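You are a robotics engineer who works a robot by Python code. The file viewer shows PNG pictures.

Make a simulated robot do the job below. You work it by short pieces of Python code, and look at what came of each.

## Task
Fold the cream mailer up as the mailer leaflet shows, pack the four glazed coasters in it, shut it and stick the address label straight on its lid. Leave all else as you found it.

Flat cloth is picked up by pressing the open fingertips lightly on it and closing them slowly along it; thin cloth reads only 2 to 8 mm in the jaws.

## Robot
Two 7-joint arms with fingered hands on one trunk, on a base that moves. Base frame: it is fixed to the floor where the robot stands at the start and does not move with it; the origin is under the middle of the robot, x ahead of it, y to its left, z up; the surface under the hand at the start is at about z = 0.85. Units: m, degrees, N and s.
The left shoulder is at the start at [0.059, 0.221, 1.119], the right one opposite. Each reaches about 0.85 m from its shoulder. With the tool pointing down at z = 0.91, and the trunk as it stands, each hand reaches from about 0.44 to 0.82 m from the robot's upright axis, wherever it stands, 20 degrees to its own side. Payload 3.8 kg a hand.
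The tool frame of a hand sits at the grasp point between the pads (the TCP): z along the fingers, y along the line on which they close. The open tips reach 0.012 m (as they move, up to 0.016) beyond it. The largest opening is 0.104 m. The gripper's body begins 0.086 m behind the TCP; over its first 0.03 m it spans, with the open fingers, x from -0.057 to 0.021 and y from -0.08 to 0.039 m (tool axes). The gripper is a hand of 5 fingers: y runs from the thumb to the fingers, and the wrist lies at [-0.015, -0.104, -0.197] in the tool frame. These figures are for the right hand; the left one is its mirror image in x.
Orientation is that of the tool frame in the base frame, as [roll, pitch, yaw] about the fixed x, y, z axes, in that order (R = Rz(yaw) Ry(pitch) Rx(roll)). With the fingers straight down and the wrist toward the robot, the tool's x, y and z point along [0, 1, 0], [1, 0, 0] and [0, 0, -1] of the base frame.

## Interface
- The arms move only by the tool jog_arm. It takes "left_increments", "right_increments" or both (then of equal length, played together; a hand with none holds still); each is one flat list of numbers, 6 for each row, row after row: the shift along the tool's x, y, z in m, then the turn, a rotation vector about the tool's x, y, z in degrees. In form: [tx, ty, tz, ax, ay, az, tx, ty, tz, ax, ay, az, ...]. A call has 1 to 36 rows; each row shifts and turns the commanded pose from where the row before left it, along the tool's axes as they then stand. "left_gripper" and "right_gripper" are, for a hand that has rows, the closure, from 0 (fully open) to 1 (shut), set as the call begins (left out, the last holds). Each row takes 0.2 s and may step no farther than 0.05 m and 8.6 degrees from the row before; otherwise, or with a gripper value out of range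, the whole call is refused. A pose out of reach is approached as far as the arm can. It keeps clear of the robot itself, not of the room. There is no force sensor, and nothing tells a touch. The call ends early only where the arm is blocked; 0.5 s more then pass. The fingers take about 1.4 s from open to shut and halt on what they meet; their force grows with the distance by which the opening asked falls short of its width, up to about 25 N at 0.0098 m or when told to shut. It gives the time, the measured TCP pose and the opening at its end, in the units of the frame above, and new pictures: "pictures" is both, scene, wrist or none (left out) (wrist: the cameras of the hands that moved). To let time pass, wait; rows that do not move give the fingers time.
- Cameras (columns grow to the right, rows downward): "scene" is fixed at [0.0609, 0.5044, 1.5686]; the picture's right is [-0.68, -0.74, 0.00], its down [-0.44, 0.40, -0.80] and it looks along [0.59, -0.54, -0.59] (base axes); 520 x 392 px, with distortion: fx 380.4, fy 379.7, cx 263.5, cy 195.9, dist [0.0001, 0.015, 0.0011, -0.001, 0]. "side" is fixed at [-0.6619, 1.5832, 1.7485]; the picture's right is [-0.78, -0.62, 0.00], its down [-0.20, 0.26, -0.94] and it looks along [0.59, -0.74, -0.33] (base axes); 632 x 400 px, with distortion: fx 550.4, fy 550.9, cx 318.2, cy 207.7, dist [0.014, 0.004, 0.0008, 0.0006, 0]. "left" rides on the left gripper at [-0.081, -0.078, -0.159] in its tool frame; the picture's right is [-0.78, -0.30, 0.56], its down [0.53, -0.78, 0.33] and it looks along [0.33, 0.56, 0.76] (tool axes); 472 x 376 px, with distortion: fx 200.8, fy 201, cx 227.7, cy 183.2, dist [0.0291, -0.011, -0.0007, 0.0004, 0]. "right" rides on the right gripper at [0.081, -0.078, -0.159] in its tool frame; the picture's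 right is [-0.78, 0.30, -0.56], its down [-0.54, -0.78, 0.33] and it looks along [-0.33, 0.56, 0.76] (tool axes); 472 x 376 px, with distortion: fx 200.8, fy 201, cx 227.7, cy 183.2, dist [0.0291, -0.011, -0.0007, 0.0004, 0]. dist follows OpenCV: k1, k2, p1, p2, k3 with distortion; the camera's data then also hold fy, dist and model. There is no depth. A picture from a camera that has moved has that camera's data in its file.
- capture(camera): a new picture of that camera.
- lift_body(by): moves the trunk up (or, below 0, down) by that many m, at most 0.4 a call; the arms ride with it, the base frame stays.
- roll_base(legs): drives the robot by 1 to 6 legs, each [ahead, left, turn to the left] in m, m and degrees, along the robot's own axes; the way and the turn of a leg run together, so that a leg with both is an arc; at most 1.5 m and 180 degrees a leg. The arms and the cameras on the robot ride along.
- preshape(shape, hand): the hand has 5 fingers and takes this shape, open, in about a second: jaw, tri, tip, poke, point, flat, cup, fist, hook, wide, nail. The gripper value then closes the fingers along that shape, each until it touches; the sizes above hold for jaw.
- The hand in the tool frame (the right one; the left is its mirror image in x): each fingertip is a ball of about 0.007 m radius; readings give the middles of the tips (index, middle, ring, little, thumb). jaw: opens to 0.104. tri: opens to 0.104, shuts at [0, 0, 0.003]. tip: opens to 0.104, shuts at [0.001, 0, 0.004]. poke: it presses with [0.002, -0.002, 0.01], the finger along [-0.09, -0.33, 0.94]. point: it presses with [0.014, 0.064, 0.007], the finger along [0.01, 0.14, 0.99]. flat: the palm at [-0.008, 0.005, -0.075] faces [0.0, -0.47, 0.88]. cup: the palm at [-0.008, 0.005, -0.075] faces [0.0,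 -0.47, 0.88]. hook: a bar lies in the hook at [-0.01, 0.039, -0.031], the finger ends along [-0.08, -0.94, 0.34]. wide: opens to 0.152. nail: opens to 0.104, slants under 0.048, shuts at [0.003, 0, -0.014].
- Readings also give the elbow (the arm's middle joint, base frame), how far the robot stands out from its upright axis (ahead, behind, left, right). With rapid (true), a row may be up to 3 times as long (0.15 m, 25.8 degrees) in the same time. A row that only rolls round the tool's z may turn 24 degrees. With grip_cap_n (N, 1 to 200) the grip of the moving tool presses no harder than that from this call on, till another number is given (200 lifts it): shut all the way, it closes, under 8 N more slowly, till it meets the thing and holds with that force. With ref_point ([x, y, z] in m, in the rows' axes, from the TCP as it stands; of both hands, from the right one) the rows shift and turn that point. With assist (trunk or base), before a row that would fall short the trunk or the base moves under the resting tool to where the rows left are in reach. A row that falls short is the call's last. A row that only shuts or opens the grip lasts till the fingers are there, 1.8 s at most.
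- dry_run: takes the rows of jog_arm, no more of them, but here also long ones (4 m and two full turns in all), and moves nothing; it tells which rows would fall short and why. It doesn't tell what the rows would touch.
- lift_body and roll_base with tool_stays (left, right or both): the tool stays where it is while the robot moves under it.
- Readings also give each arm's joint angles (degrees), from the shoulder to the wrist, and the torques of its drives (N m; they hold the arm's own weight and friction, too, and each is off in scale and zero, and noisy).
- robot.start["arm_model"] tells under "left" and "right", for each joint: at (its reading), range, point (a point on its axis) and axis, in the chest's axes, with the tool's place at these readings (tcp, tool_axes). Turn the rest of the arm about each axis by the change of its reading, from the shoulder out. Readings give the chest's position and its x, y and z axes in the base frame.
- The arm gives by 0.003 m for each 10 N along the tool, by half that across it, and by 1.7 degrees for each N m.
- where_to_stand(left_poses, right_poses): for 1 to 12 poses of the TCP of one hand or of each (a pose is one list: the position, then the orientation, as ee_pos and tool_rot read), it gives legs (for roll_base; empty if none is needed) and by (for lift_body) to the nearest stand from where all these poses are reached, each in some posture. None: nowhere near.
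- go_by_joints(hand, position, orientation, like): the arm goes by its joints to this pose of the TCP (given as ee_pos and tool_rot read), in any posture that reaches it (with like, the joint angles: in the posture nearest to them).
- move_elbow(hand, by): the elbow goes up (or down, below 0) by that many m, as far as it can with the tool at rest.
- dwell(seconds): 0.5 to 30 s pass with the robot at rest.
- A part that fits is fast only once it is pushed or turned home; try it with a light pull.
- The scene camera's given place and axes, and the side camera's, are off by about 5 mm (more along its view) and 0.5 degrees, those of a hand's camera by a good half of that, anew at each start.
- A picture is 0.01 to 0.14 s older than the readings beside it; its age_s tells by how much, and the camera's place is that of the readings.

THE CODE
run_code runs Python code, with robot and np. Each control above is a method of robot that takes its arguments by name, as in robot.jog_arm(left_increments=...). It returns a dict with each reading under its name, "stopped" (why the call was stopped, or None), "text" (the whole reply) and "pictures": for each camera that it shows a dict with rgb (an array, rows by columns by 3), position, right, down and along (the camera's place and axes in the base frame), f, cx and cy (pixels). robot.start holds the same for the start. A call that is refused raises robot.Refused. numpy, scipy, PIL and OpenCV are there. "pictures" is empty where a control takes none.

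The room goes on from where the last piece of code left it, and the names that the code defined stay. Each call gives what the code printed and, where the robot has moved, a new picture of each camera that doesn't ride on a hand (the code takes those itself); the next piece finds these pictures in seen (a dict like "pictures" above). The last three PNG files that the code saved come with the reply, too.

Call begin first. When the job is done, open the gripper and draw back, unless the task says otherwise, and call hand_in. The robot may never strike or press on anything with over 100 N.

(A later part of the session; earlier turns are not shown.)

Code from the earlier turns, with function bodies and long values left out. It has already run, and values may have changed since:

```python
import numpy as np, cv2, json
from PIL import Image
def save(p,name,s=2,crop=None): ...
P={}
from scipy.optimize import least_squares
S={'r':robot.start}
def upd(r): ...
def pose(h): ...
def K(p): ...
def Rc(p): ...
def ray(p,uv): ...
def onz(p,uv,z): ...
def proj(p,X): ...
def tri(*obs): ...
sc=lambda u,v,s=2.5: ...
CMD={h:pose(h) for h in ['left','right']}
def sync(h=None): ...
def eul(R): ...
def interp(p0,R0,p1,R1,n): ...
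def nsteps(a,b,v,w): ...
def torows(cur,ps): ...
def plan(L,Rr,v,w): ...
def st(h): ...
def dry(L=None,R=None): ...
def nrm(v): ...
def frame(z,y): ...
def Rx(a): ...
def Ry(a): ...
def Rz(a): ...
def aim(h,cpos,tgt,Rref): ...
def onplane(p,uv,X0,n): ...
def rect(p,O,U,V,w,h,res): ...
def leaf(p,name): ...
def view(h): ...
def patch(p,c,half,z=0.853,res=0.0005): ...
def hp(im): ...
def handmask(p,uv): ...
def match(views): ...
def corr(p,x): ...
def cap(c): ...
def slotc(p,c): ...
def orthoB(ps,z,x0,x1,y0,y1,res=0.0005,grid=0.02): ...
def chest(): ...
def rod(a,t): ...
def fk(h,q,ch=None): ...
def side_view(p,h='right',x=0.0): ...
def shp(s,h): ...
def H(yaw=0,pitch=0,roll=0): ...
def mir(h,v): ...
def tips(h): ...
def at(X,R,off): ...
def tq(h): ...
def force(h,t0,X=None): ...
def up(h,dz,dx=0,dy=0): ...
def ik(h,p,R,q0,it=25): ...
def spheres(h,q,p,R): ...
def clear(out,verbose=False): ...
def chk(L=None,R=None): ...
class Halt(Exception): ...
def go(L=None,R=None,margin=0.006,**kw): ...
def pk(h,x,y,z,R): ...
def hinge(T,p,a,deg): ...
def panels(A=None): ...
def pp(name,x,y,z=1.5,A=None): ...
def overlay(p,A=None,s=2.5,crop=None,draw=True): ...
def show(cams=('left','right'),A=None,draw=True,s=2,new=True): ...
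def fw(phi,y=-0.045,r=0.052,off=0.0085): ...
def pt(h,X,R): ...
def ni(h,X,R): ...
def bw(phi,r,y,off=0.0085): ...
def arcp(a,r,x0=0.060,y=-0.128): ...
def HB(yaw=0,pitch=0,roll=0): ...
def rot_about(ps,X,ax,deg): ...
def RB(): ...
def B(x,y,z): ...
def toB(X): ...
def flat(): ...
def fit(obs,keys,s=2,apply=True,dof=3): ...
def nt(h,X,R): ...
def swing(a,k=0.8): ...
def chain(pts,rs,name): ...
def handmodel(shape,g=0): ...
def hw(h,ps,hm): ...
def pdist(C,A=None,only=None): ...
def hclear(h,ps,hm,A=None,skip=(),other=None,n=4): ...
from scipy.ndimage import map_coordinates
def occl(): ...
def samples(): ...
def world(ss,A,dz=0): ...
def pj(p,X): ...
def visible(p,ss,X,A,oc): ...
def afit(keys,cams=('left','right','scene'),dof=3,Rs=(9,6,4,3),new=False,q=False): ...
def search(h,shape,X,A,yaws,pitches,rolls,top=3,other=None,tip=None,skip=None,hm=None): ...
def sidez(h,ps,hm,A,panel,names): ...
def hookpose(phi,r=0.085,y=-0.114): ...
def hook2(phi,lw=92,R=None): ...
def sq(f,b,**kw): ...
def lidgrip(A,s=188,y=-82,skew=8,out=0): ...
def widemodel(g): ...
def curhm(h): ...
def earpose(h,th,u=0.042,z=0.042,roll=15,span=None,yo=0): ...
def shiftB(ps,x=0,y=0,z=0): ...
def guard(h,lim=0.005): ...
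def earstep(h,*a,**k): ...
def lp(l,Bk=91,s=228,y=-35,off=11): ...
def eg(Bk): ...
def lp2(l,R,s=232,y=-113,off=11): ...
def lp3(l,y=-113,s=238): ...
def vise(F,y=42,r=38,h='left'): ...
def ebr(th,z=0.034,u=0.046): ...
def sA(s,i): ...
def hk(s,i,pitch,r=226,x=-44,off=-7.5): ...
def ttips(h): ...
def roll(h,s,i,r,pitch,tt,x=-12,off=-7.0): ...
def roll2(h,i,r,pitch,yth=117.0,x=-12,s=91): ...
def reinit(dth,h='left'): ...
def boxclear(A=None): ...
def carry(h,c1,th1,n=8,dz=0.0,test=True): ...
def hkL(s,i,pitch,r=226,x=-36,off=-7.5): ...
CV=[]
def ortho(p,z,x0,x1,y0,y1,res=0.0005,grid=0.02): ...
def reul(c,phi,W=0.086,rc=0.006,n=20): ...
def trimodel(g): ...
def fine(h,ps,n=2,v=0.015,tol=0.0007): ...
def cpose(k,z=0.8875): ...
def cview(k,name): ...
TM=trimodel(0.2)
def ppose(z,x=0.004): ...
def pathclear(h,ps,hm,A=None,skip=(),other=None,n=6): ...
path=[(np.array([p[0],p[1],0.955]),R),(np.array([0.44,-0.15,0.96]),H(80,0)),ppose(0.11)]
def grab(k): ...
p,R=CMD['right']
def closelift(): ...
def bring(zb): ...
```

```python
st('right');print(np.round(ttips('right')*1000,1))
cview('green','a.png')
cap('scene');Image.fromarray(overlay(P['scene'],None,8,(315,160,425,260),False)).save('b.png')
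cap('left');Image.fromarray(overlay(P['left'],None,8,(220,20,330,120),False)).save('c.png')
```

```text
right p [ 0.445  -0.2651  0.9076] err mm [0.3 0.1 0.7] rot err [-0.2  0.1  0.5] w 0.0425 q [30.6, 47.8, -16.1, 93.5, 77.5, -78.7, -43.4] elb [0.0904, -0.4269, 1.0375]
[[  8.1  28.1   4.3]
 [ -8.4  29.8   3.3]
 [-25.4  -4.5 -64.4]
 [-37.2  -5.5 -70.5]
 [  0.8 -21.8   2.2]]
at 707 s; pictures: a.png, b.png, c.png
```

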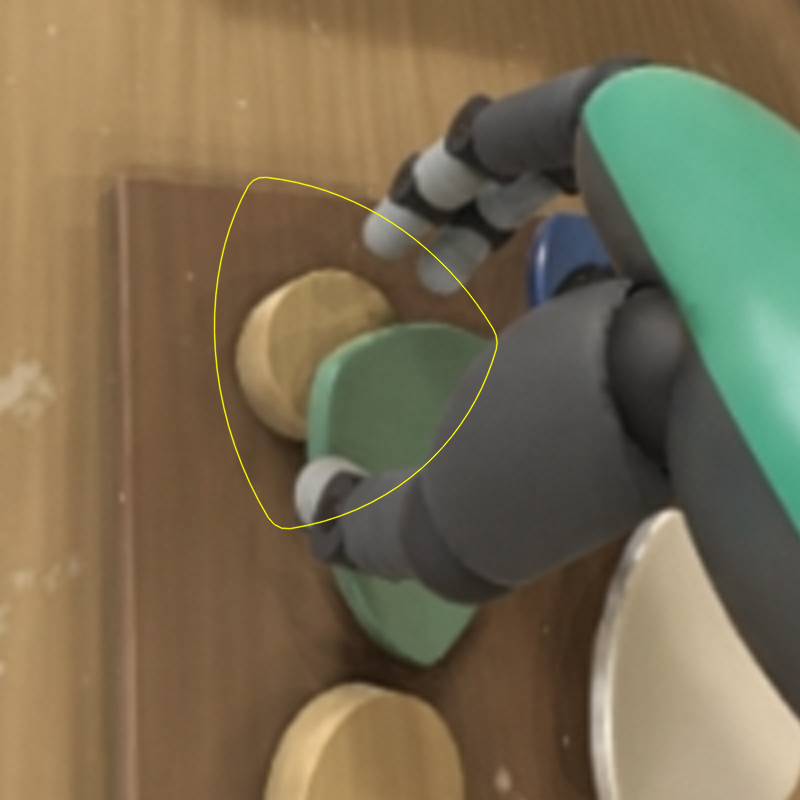

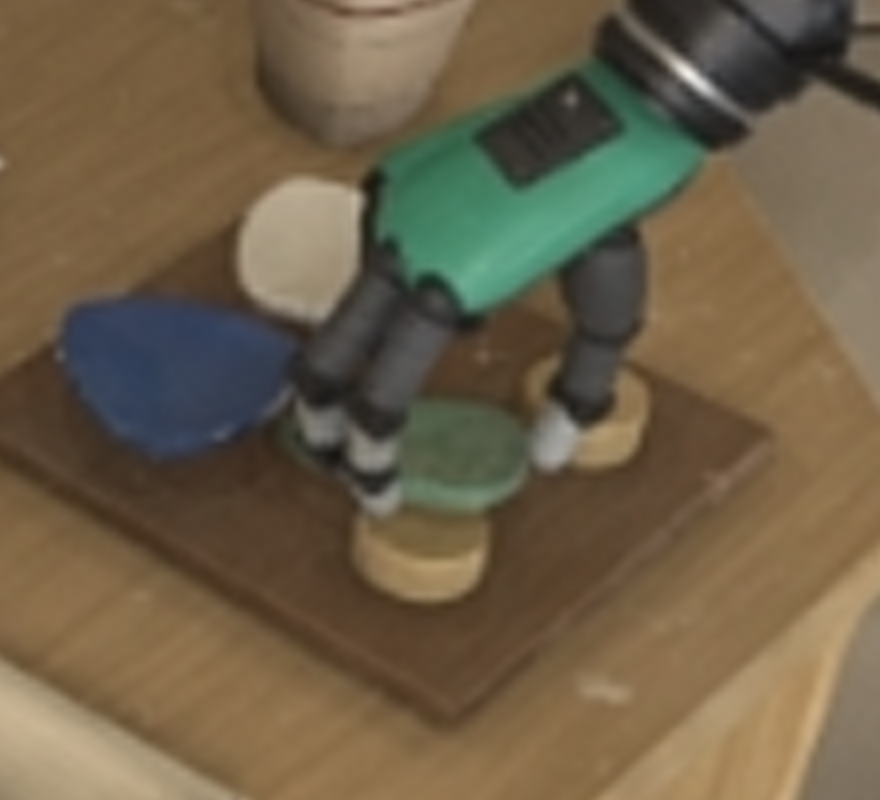

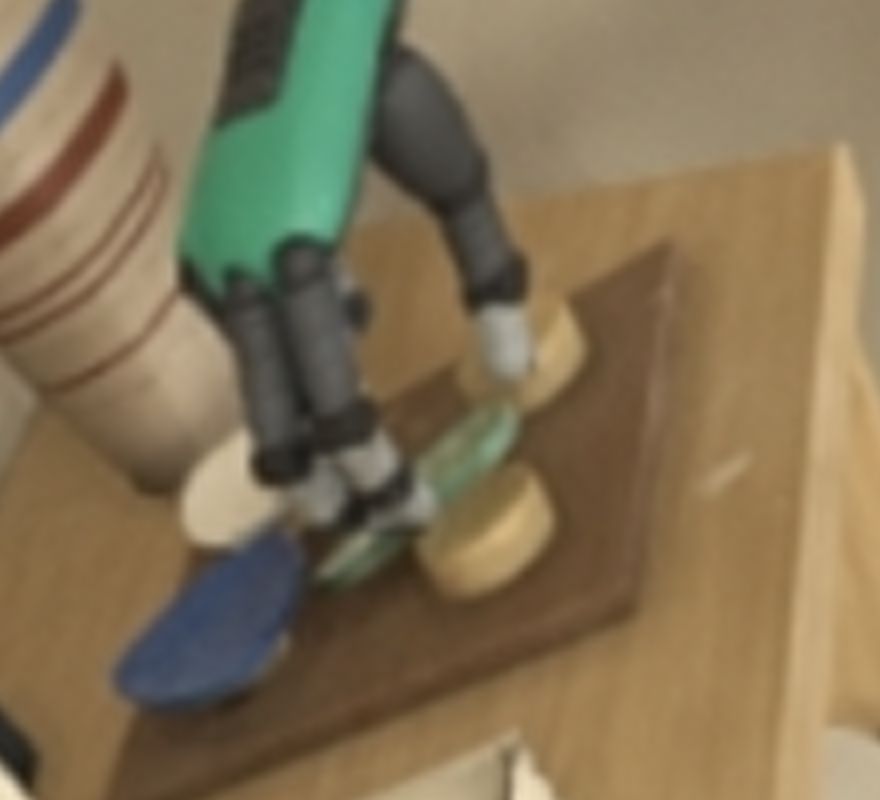

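```python
go(R=up('right',0.04),v=0.03)
go(gr=0.9,cap=12)
CV2=[]
for X,R in[([0.55,-0.29,0.945],H(45,0)),([0.53,-0.36,0.945],H(0,0)),([0.54,-0.22,0.945],H(85,0))]:
    go(R=(np.array(X),R),v=0.05,w=8,q=True);CV2.append(dict(cap('right')))
Image.fromarray(np.hstack([ortho(p,0.878,0.39,0.63,-0.43,-0.19) for p in CV2])).save('a.png')
go(R=[(np.array([0.47,-0.30,0.97]),H(45,20)),(np.array([0.46,-0.39,0.935]),H(25,62))],v=0.05,w=8);CV2.append(dict(cap('right')))
Image.fromarray(cv2.resize(CV2[-1]['rgb'],None,fx=4,fy=4,interpolation=cv2.INTER_CUBIC)[500:1300,:1000]).save('b.png')
cap('scene');Image.fromarray(overlay(P['scene'],None,8,(305,160,415,260),False)).save('c.png')
```

```text
right p [ 0.4437 -0.2655  0.9489] err mm [-1.  -0.3  2. ] rot err [-0.3  0.1  0.5] w 0.0559 q [34.3, 48.8, -15.4, 95.3, 78.9, -82.8, -40.2] elb [0.1006, -0.4339, 1.0439]
right p [ 0.4437 -0.2654  0.9484] err mm [-1.  -0.2  1.5] rot err [-0.2  0.1  0.5] w 0.0091 q [34.3, 48.8, -15.4, 95.2, 78.9, -82.8, -40.2] elb [0.1006, -0.4339, 1.0439]
right p [ 0.461  -0.3901  0.9373] err mm [ 1.  -0.1  2.3] rot err [-0.1 -0.3  0. ] w 0.0083 q [1.7, 17.6, 33.4, 89.0, 113.4, -54.7, -89.2] elb [-0.0194, -0.3267, 0.9307]
at 718 s; pictures: scene, side, a.png, b.png, c.png
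```

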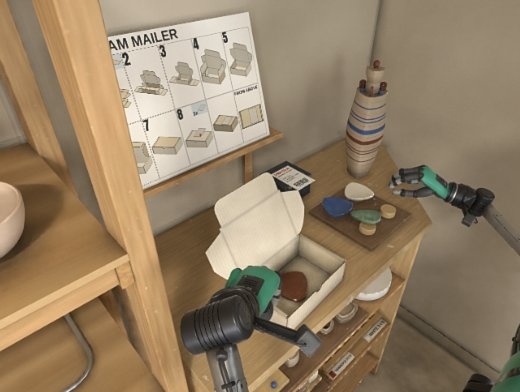

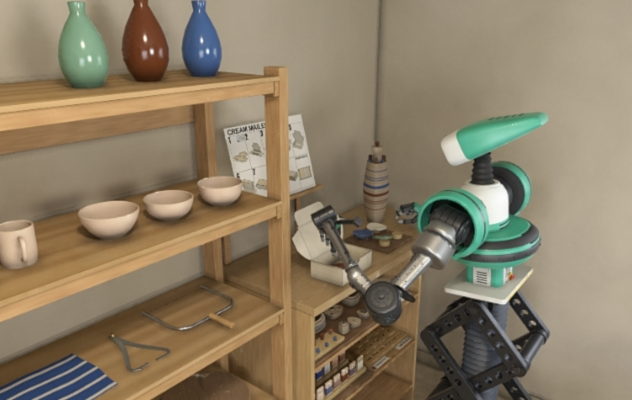

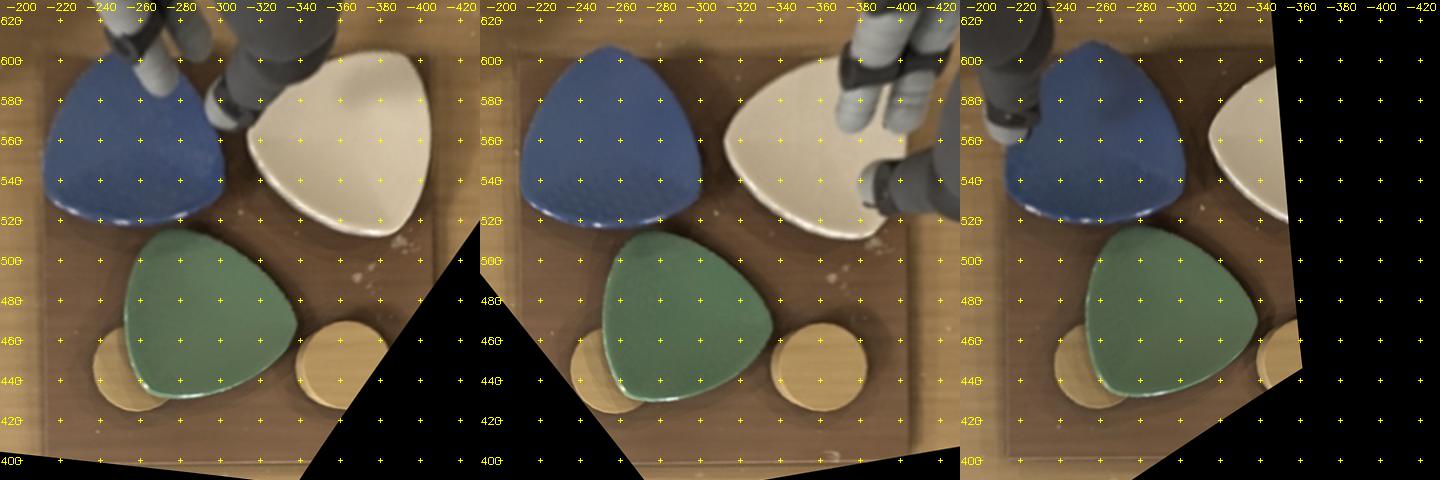

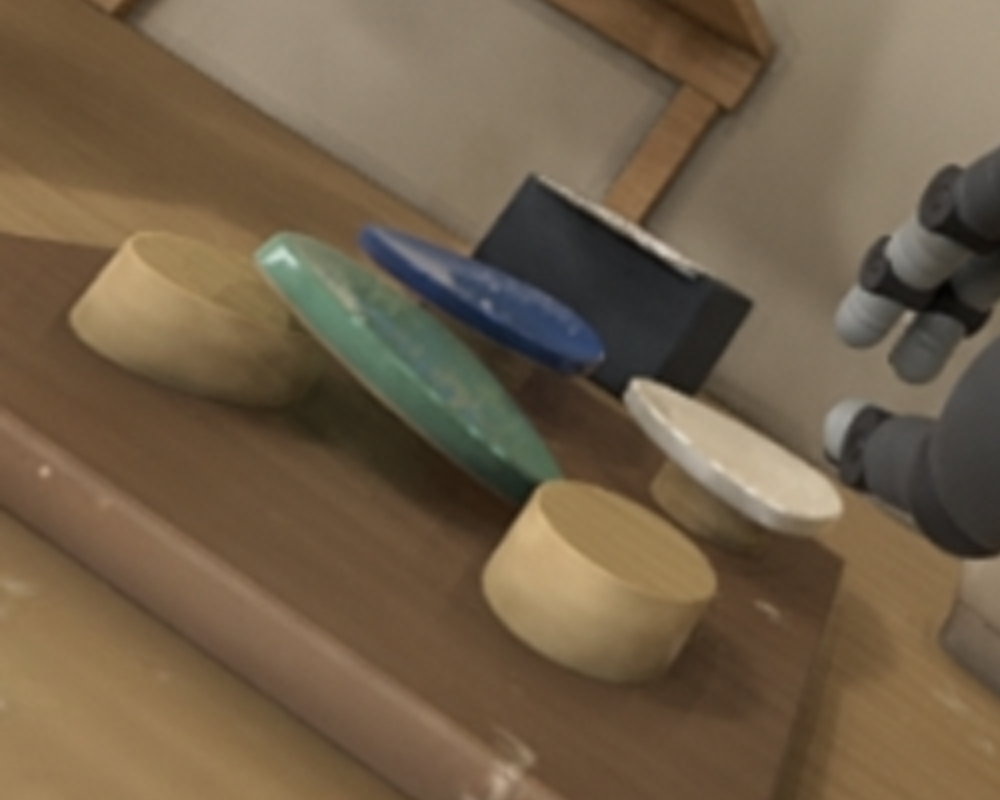

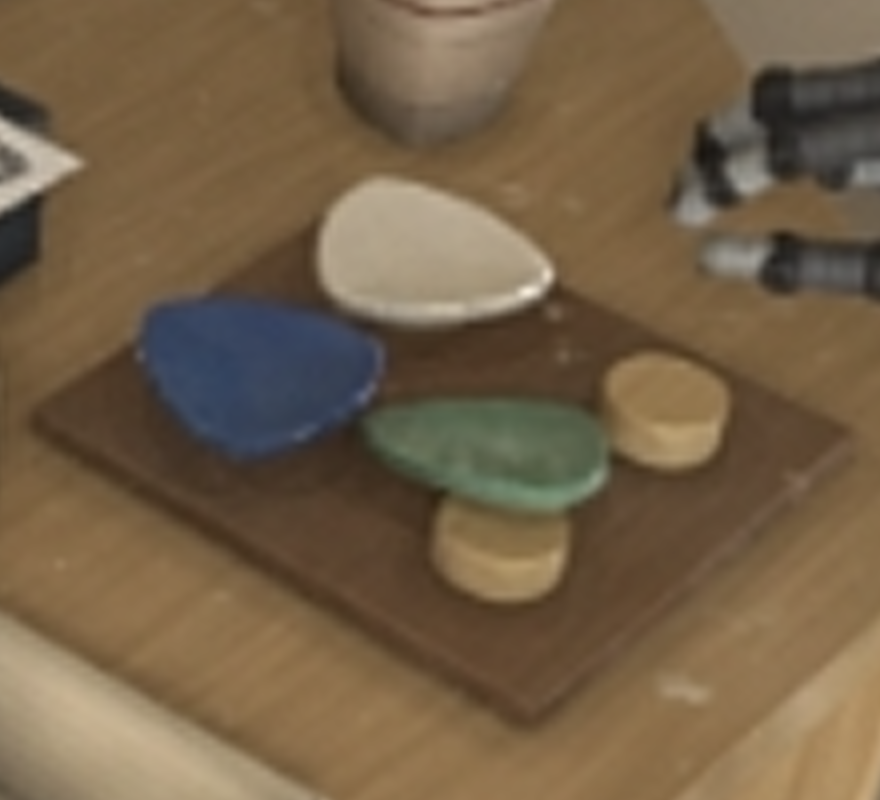

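```python
from scipy.optimize import minimize
def cmask(p,k):
    im=p['rgb'].astype('f4');r,g,b=im[...,0],im[...,1],im[...,2]
    if k=='green': return np.clip((g-r)/(g+r+20)*10+0.35,0,1)*(g>b-5)
    if k=='blue': return np.clip((b-r)/(b+r+20)*6+0.4,0,1)
def cpts(x,W=0.0865,rc=0.009,T=0.008):
    R=Rx(x[4])@Ry(x[5])@Rz(x[3]);o=reul(np.zeros(2),0,W,rc,10)
    top=np.c_[o,np.zeros(len(o))];bot=np.c_[o*0.98,np.full(len(o),-T)]
    return np.vstack([top,bot])@R.T+x[:3]/1000,R
def sil(p,X,s=4):
    uv=(pj(p,X)+.5)*s-.5;h=cv2.convexHull(np.int32(uv*16));m=np.zeros((p['rgb'].shape[0]*s,p['rgb'].shape[1]*s),'u1');cv2.fillConvexPoly(m,h,255,cv2.LINE_AA,4);return m,h
def cfit(k,views,x0,free):
    Ms=[cv2.GaussianBlur(cmask(p,k),(0,0),0.6) for p in views]
    def res(y):
        x=x0.copy();x[free]=y;X,_=cpts(x);out=[]
        for p,M in zip(views,Ms):
            uv=pj(p,X);h=cv2.convexHull(uv.astype('f4'))[:,0].astype(float);c=h.mean(0)
            hh=np.vstack([h,h[:1]]);L=np.r_[0,np.cumsum(np.linalg.norm(np.diff(hh,axis=0),axis=1))];t=np.linspace(0,L[-1],60,endpoint=False)
            q=np.c_[np.interp(t,L,hh[:,0]),np.interp(t,L,hh[:,1])];tn=np.roll(q,-1,0)-np.roll(q,1,0);n=np.c_[tn[:,1],-tn[:,0]];n/=np.linalg.norm(n,axis=1)[:,None];n*=np.sign(((q-c)*n).sum(1))[:,None]
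            ts=np.arange(-3,3.01,.5);g=q[:,None]+n[:,None]*ts[None,:,None]
            v=map_coordinates(M,[g[...,1],g[...,0]],order=1);out.append((v.mean(1)-0.5)*6)
        return np.concatenate(out)
    so=least_squares(res,x0[free],loss='cauchy',diff_step=None,x_scale=1,f_scale=1,jac=lambda y:np.array([(res(y+d)-res(y-d))/0.6 for d in np.eye(len(y))*0.3]).T)
    x=x0.copy();x[free]=so.x;print(k,np.round(x,1),'med',np.median(abs(so.fun)));return x
GV=CV2+[P['scene']]
xg=cfit('green',GV,np.array([472,-290,879,25,12,12.]),[0,1,2,3,4,5])
X,Rg=cpts(xg);print('normal',Rg[:,2],'lowest',X[:,2].min())
xb=cfit('blue',[CV[1],CV2[1],CV2[3],P['scene']],np.array([552,-258,888,0,0,0.]),[0,1,2,3])
ims=[]
for p in GV:
    im=cv2.resize(p['rgb'],None,fx=4,fy=4,interpolation=cv2.INTER_CUBIC)
    for xx in(xg,xb):
        X,_=cpts(xx);uv=(pj(p,X)+.5)*4-.5;n=len(X)//2;cv2.polylines(im,[np.int32(uv[:n]*16),np.int32(uv[n:]*16)],True,(255,255,0),1,cv2.LINE_AA,4)
    c=np.int32((pj(p,xg[None,:3]/1000)[0])*4);im=np.pad(im,((300,300),(300,300),(0,0)));ims.append(im[c[1]+50:c[1]+550,c[0]+50:c[0]+550])
Image.fromarray(np.vstack([np.hstack(ims[:3]),np.hstack(ims[3:]+ims[:1])])).save('a.png')
```

```text
green [ 472.8 -291.9  881.5   24.5   12.2   13.6] med 0.76553464
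normal [ 0.2354 -0.2057  0.9499] lowest 0.8622126923224536
blue [ 553.6 -256.5  887.8    0.5    0.     0. ] med 0.42255932
at 718 s; pictures: a.png
```

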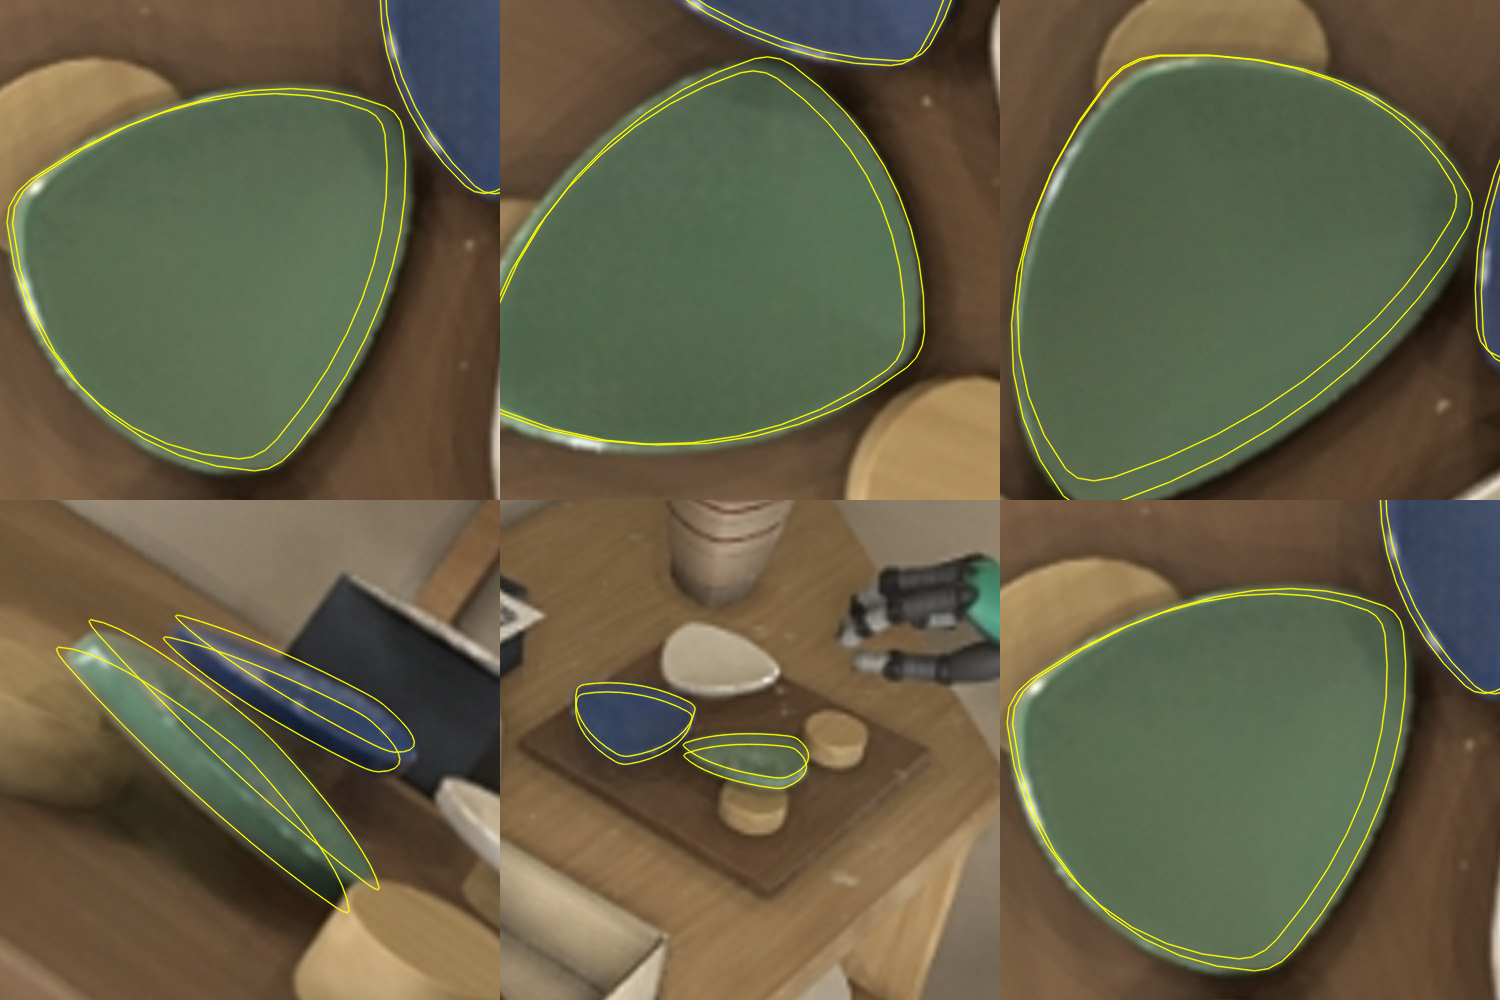

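```python
CO=dict(white=[0.5548,-0.3610,-32],blue=[0.5532,-0.2568,120.5])
def cpose(k,z=0.8872):
    x,y,yaw=CO[k];R=H(yaw,0);return (np.array([x,y,z])+0.0038*R[:,1],R)
def cview(k,name):
    p=cap('right');im=cv2.resize(p['rgb'],None,fx=4,fy=4,interpolation=cv2.INTER_CUBIC)
    x,y,yaw=CO[k];X,_=cpts(np.array([x*1000,y*1000,888,yaw,0,0]));uv=(pj(p,X)+.5)*4-.5;n=len(X)//2
    cv2.polylines(im,[np.int32(uv[:n]*16),np.int32(uv[n:]*16)],True,(255,255,0),1,cv2.LINE_AA,4);Image.fromarray(im[520:1320,500:1300]).save(name)
path=[(np.array([0.48,-0.36,0.97]),H(10,25)),cpose('white',0.95),cpose('white',0.915)]
print(chk(R=path),pathclear('right',path+[cpose('white')],trimodel(0)))
go(R=path[0],v=0.05,w=8);go(gr=0.0)
go(R=path[1:],v=0.04,w=8)
fine('right',cpose('white',0.912),n=1)
cview('white','a.png')
cap('scene');Image.fromarray(overlay(P['scene'],None,6,(290,120,440,260),False)).save('b.png')
```

```text
{'right vase': (0.03, 15, 'palm')} {'right': array([ 41.,  29., -12.,  81.,  10., -83.,  37.])}
{'right shelf': (0.57, 15, 'cam'), 'right ledge': (0.16, 15, 'cam'), 'right leaflet': (0.189, 15, 'cam'), 'right beam': (0.25, 15, 'cam'), 'right wall': (0.228, 15, 'palm'), 'right table': (0.076, 0, 'wrist'), 'right disp': (0.106, 17, 'palm'), 'right vase': (0.03, 15, 'palm'), 'right coasters': (0.063, 0, 'palm'), 'arms': (0.447, 11, 'palm-cam')} [(-7.8, 'coasters', 'ind2'), (4.8, 'vase', 'mid1'), (32.6, 'table', 'thtip')]
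right p [ 0.481  -0.3597  0.9727] err mm [1.  0.3 2.7] rot err [-0.3 -0.1  0.5] w 0.0083 q [2.4, 43.7, 14.1, 112.2, 49.8, -51.1, -2.7] elb [-0.0043, -0.4308, 0.9962]
right p [ 0.4809 -0.3599  0.9724] err mm [0.9 0.1 2.4] rot err [-0.3 -0.2  0.5] w 0.0955 q [2.4, 43.6, 14.2, 112.1, 49.9, -50.9, -3.0] elb [-0.0043, -0.4308, 0.9962]
right p [ 0.5563 -0.3633  0.917 ] err mm [-1.7 -0.3  2. ] rot err [ 0.1 -0.2  0.4] w 0.0955 q [40.5, 29.1, -11.7, 81.6, 10.1, -82.9, 37.1] elb [0.1482, -0.354, 1.0122]
fine right [-0.4 -0.7  1.8]
at 729 s; pictures: scene, side, a.png, b.png
```

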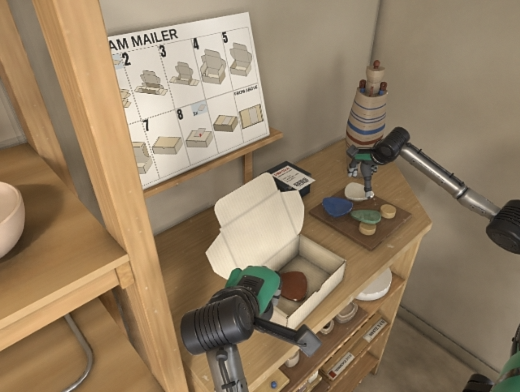

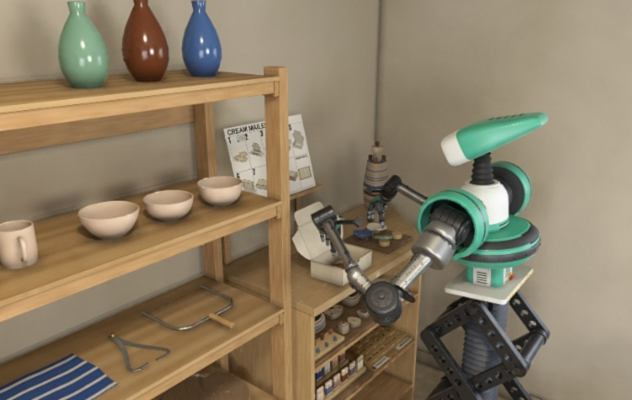

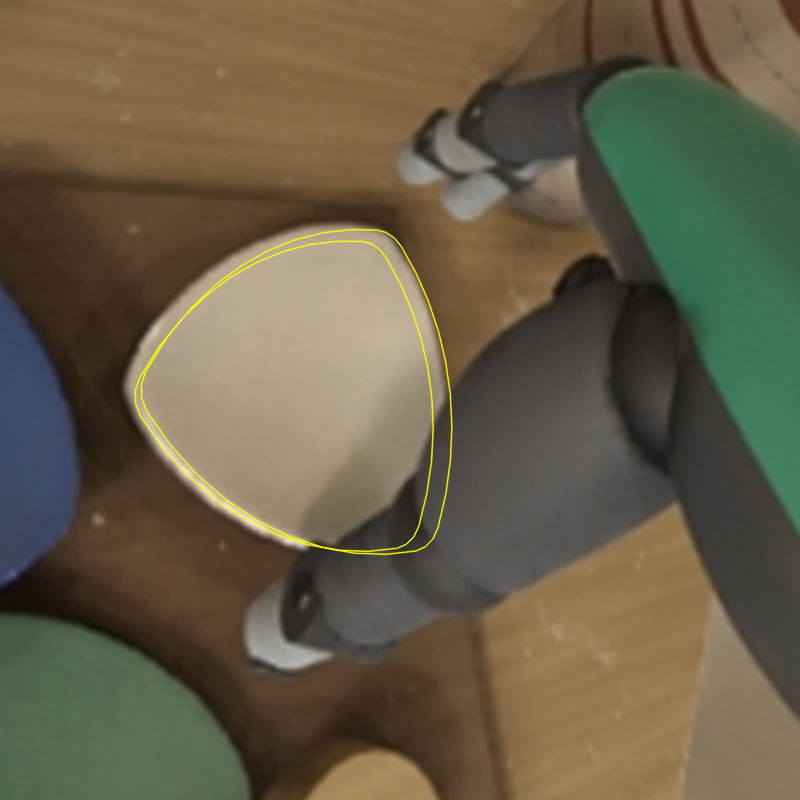

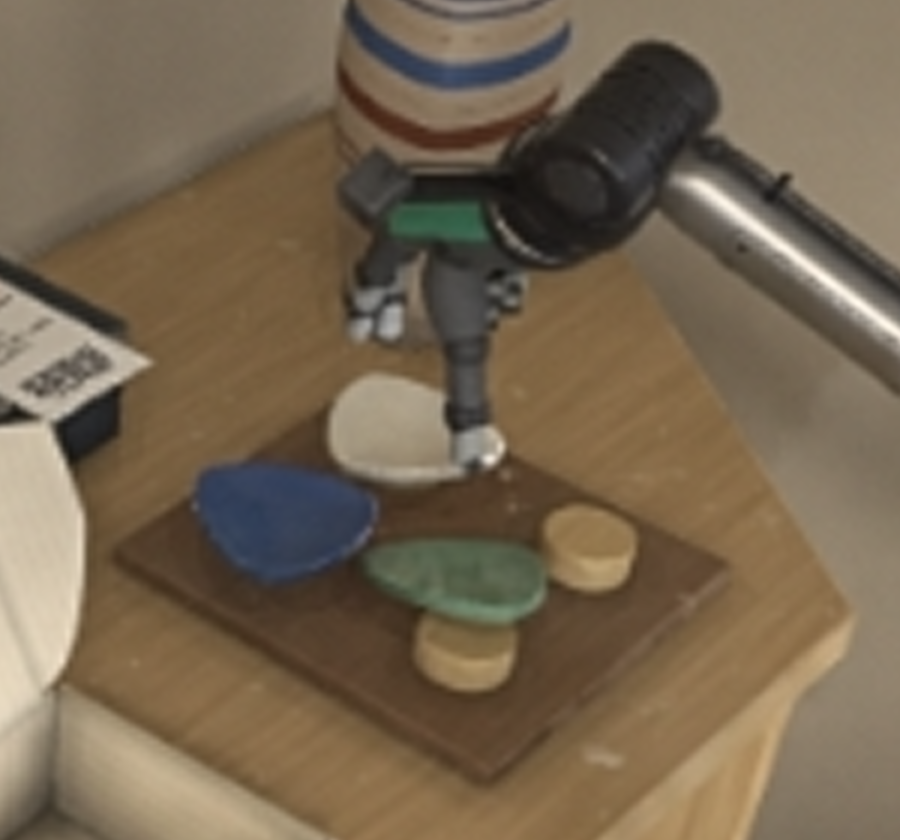

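```python
print(np.round(ttips('right')*1000,1))
CO['white']=[0.5552,-0.3593,-32]
def descend(ps,h='right'):
    "approach from above with the present bias taken out"
    e=pose(h)[0]-CMD[h][0];go(R=(ps[0]-e+np.array([0,0,0.004]),ps[1]),v=0.02,q=True)
    e=pose(h)[0]-CMD[h][0];go(R=(ps[0]-e,ps[1]),v=0.01,q=True);print('e',np.round((pose(h)[0]-ps[0])*1000,1))
descend(cpose('white'))
cview('white','a.png');print(np.round(tips('right'),4),S['r']['right_width'])
```

```text
[[  9.3  57.7   2.9]
 [ -8.4  59.7   4.7]
 [-24.8  -6.  -55. ]
 [-36.7  -7.8 -61.2]
 [ -0.5 -58.6   0.9]]
e [ 0.5 -1.   0.7]
[[ 0.6129 -0.3846  0.8852]
 [ 0.6054 -0.4007  0.8834]
 [ 0.5405 -0.3803  0.9428]
 [ 0.5327 -0.3895  0.9489]
 [ 0.5087 -0.332   0.8868]] 0.0955
at 733 s; pictures: scene, side, a.png
```

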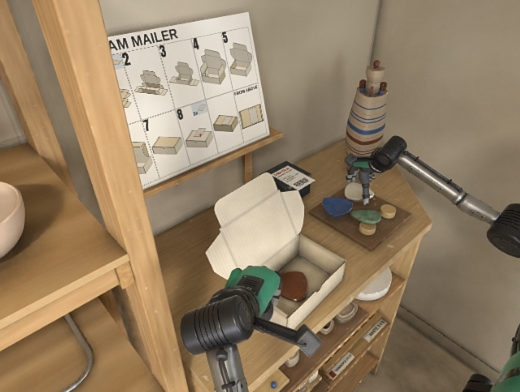

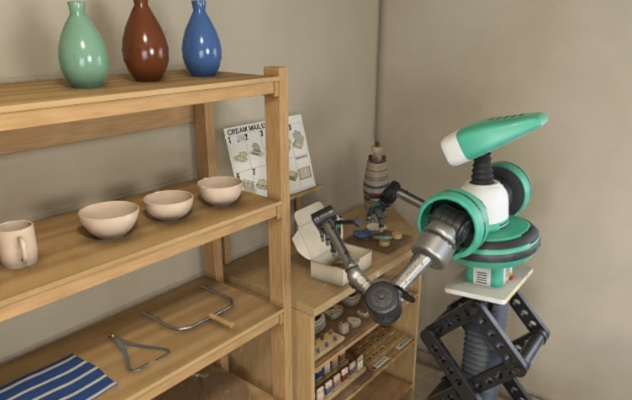

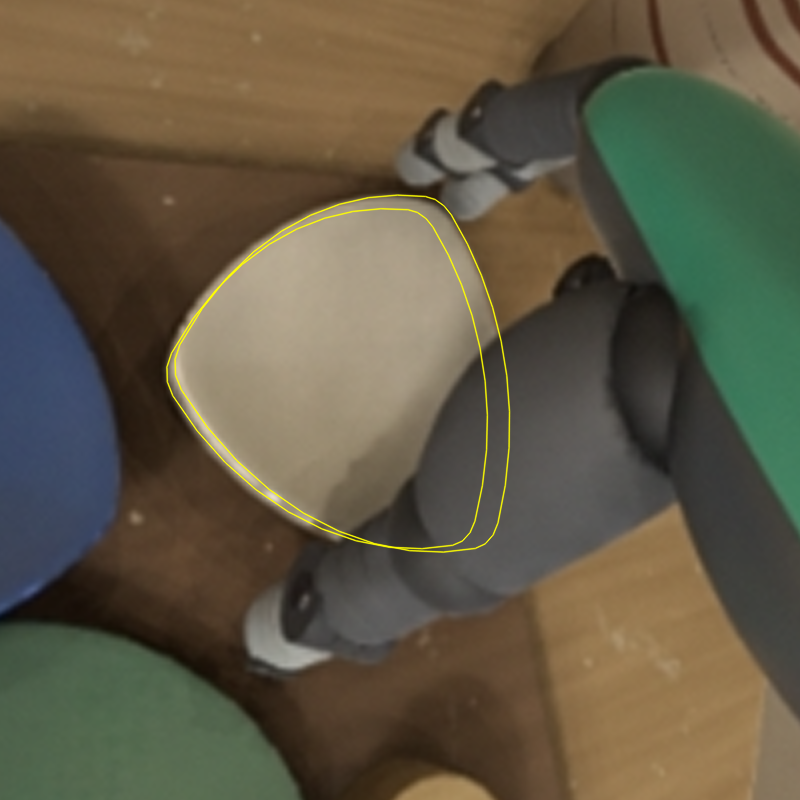

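```python
go(R=up('right',-0.0008),v=0.01)
go(gr=0.4,cap=7);upd(robot.dwell(seconds=1));st('right');print(np.round(tips('right'),4));z0=pose('right')[0][2]
cview('white','a.png')
go(R=up('right',0.005),v=0.008);upd(robot.dwell(seconds=1));st('right')
cview('white','b.png')
```

```text
right p [ 0.5589 -0.3623  0.8875] err mm [ 1.1 -0.1  2.2] rot err [ 0.1 -0.3  0.4] w 0.0955 q [38.4, 28.3, -12.1, 79.6, 9.0, -79.1, 38.1] elb [0.1399, -0.3497, 1.0027]
right p [ 0.5584 -0.3609  0.8876] err mm [0.6 1.3 2.3] rot err [ 0.1 -0.3  0.4] w 0.0815 q [38.4, 28.3, -12.2, 79.6, 9.0, -79.0, 38.1] elb [0.1399, -0.3497, 1.0027]
right p [ 0.5585 -0.361   0.8876] err mm [0.7 1.2 2.3] rot err [ 0.1 -0.3  0.4] w 0.0817 q [38.4, 28.3, -12.2, 79.6, 9.0, -79.0, 38.1] elb [0.1399, -0.3497, 1.0027]
[[ 0.6038 -0.3782  0.8837]
 [ 0.5943 -0.3944  0.8842]
 [ 0.54   -0.3794  0.9521]
 [ 0.534  -0.3892  0.957 ]
 [ 0.5183 -0.3367  0.8847]]
right p [ 0.5576 -0.3618  0.8917] err mm [-0.2  0.4  1.4] rot err [ 0.1 -0.3  0.4] w 0.0817 q [38.6, 28.5, -12.0, 80.1, 9.2, -79.6, 37.9] elb [0.1409, -0.3479, 1.0072]
right p [ 0.5578 -0.3618  0.8916] err mm [0.  0.4 1.3] rot err [ 0.1 -0.3  0.4] w 0.0828 q [38.6, 28.5, -12.0, 80.0, 9.2, -79.6, 37.9] elb [0.1409, -0.3479, 1.0072]
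at 739 s; pictures: scene, side, a.png, b.png
```

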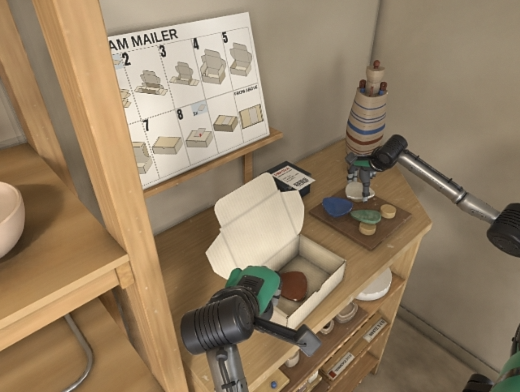

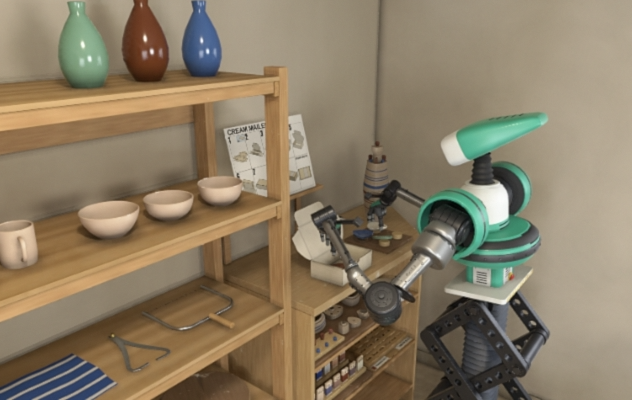

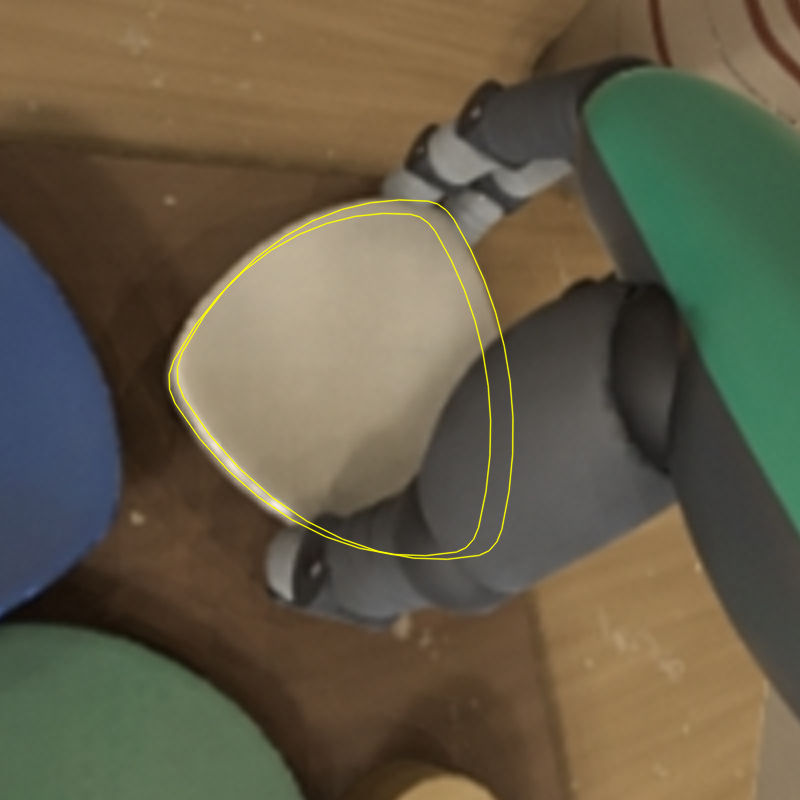

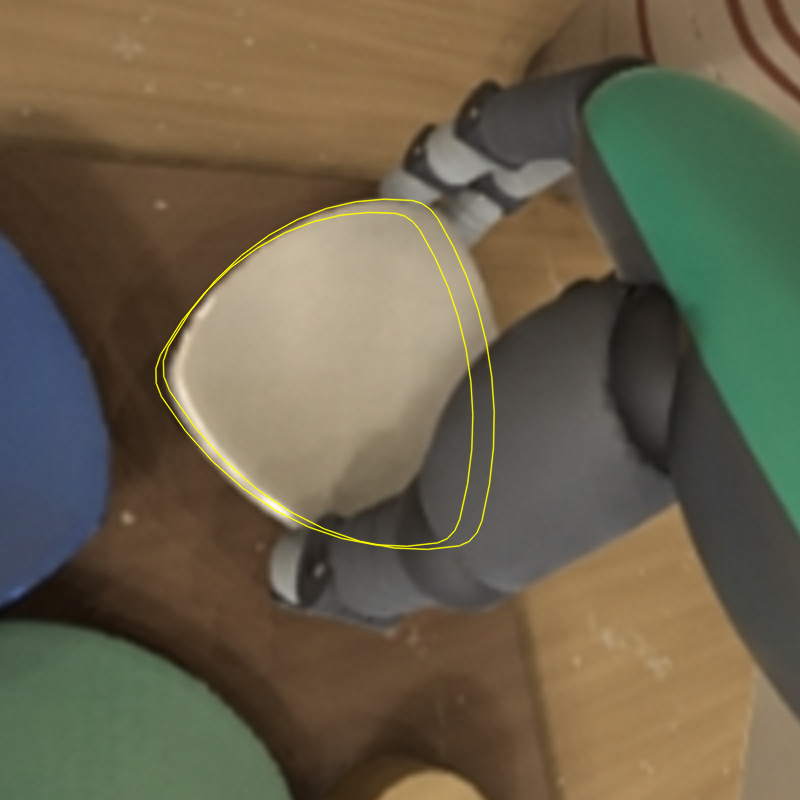

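```python
def crop(name=None):
    p=cap('right');im=cv2.resize(p['rgb'],None,fx=4,fy=4,interpolation=cv2.INTER_CUBIC)[640:1160,620:1080];return im
a=crop();go(R=up('right',0.006),v=0.01);b=crop();upd(robot.dwell(seconds=4));c=crop();st('right')
Image.fromarray(np.hstack([a,b,c])).save('a.png')
cap('left');Image.fromarray(overlay(P['left'],None,10,(210,30,300,120),False)).save('c.png')
```

```text
right p [ 0.5579 -0.3625  0.8983] err mm [ 0.1 -0.3  2. ] rot err [ 0.1 -0.3  0.4] w 0.0831 q [39.0, 28.6, -11.9, 80.4, 9.4, -80.4, 37.6] elb [0.144, -0.3516, 1.006]
right p [ 0.557  -0.3608  0.8984] err mm [-0.8  1.4  2.1] rot err [ 0.1 -0.3  0.4] w 0.0804 q [39.0, 28.5, -11.9, 80.6, 9.3, -80.6, 37.7] elb [0.1444, -0.3512, 1.0064]
at 744 s; pictures: scene, side, a.png, c.png
```

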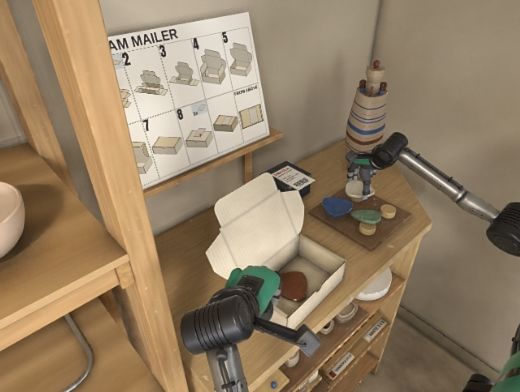

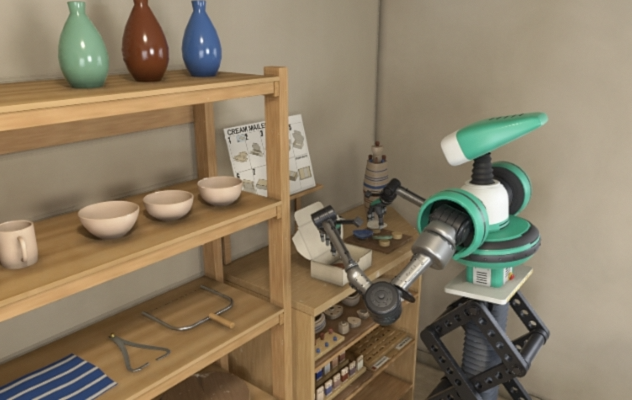

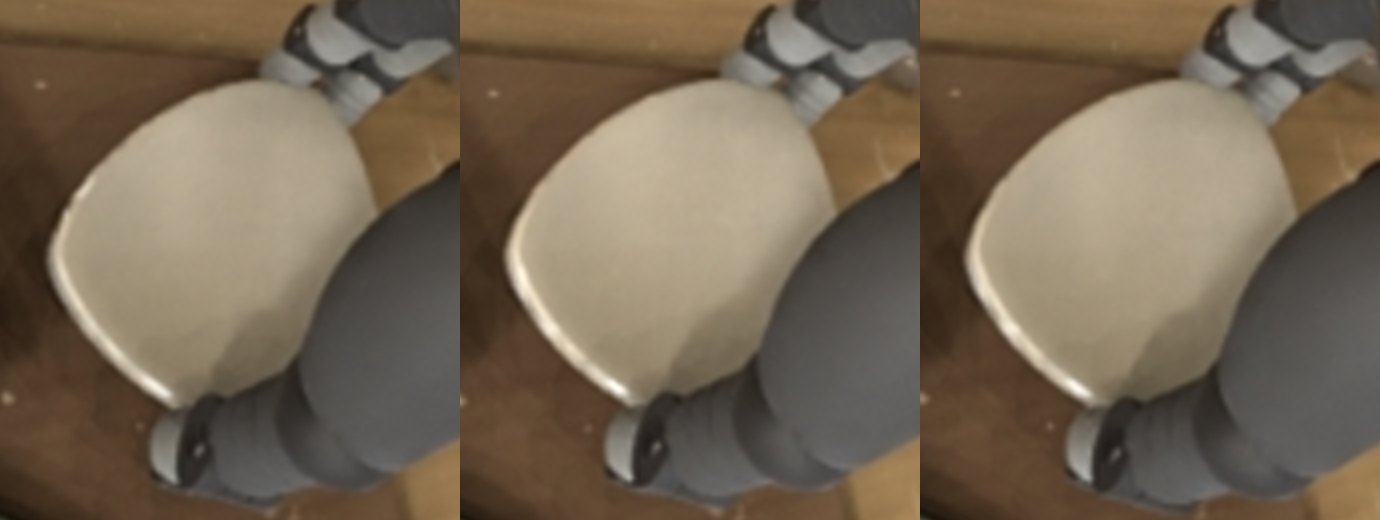

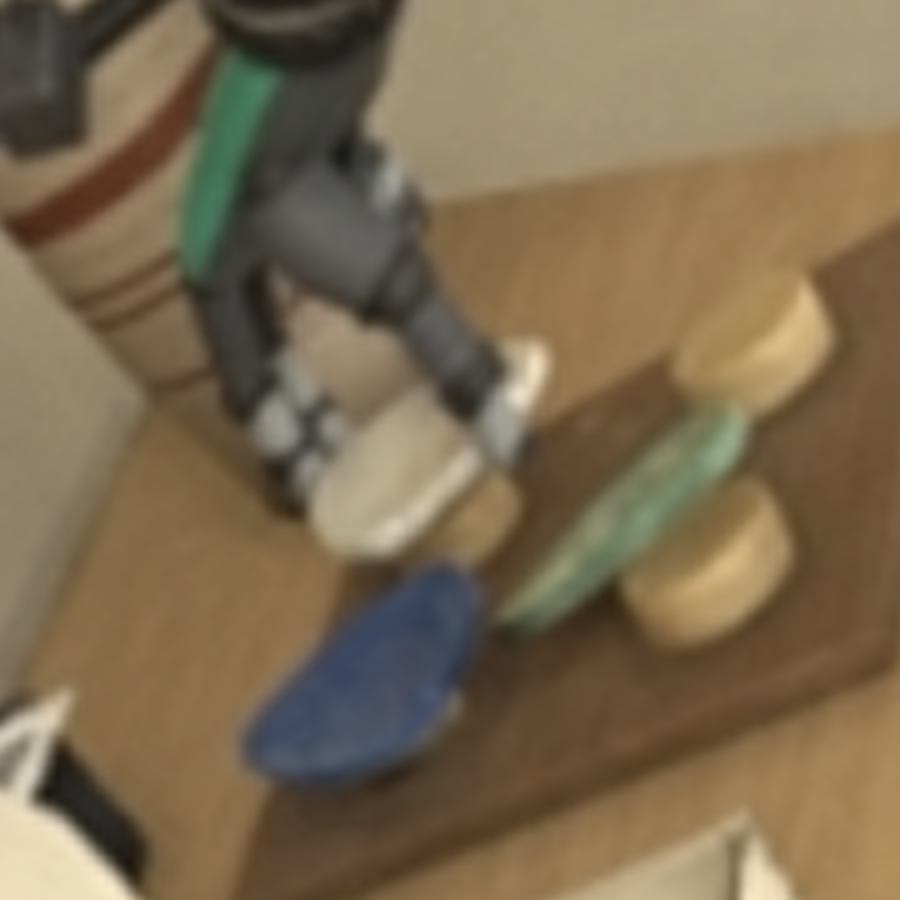

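```python
def ppose(z,x=0.007,y=-0.004): 
    R=HB(90,0);return (B(x,y,z)+0.0038*R[:,1],R)
p,R=CMD['right']
path=[(np.array([p[0]-0.005,p[1]+0.005,0.916]),R),(np.array([0.48,-0.30,0.916]),H(15,0)),(np.array([0.44,-0.20,0.93]),H(70,0)),(np.array([0.44,-0.15,0.95]),H(85,0)),ppose(0.10)]
print(pathclear('right',path,TM),chk(R=path))
go(R=path,v=0.03,w=6)
a=crop()
go(R=ppose(0.034),v=0.025)
b=crop();Image.fromarray(np.hstack([a,b])).save('a.png')
show(('left',),draw=False,s=3)
```

```text
{'right vase': (0.034, 0, 'palm')} {'right': array([ 58.,   8., -37.,  72.,  66., -90., -52.])}
[(-3.6, 'coasters', 'indtip'), (9.9, 'vase', 'mid1'), (26.3, 'iR', 'indtip'), (26.3, 'sR', 'indtip')] {'right shelf': (0.266, 32, 'palm'), 'right ledge': (0.161, 0, 'cam'), 'right leaflet': (0.18, 32, 'wrist'), 'right beam': (0.251, 0, 'cam'), 'right wall': (0.23, 0, 'palm'), 'right table': (0.116, 0, 'palm'), 'right disp': (0.102, 0, 'palm'), 'right vase': (0.034, 0, 'palm'), 'right coasters': (0.073, 0, 'palm'), 'arms': (0.174, 32, 'palm-palm')}
right p [0.4516 0.0401 0.9501] err mm [-4.5 -0.2  0.1] rot err [-0.1 -0.1  0.4] w 0.0816 q [58.3, 9.5, -39.4, 73.3, 68.8, -88.7, -50.5] elb [0.2186, -0.2434, 1.0479]
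right p [0.4536 0.041  0.8845] err mm [-2.5  0.7  0.5] rot err [ 0.1 -0.2  0.4] w 0.0816 q [53.5, 9.3, -40.9, 69.1, 67.0, -82.7, -56.4] elb [0.2042, -0.2438, 1.0289]
at 751 s; pictures: scene, side, a.png, v0_left.png
```

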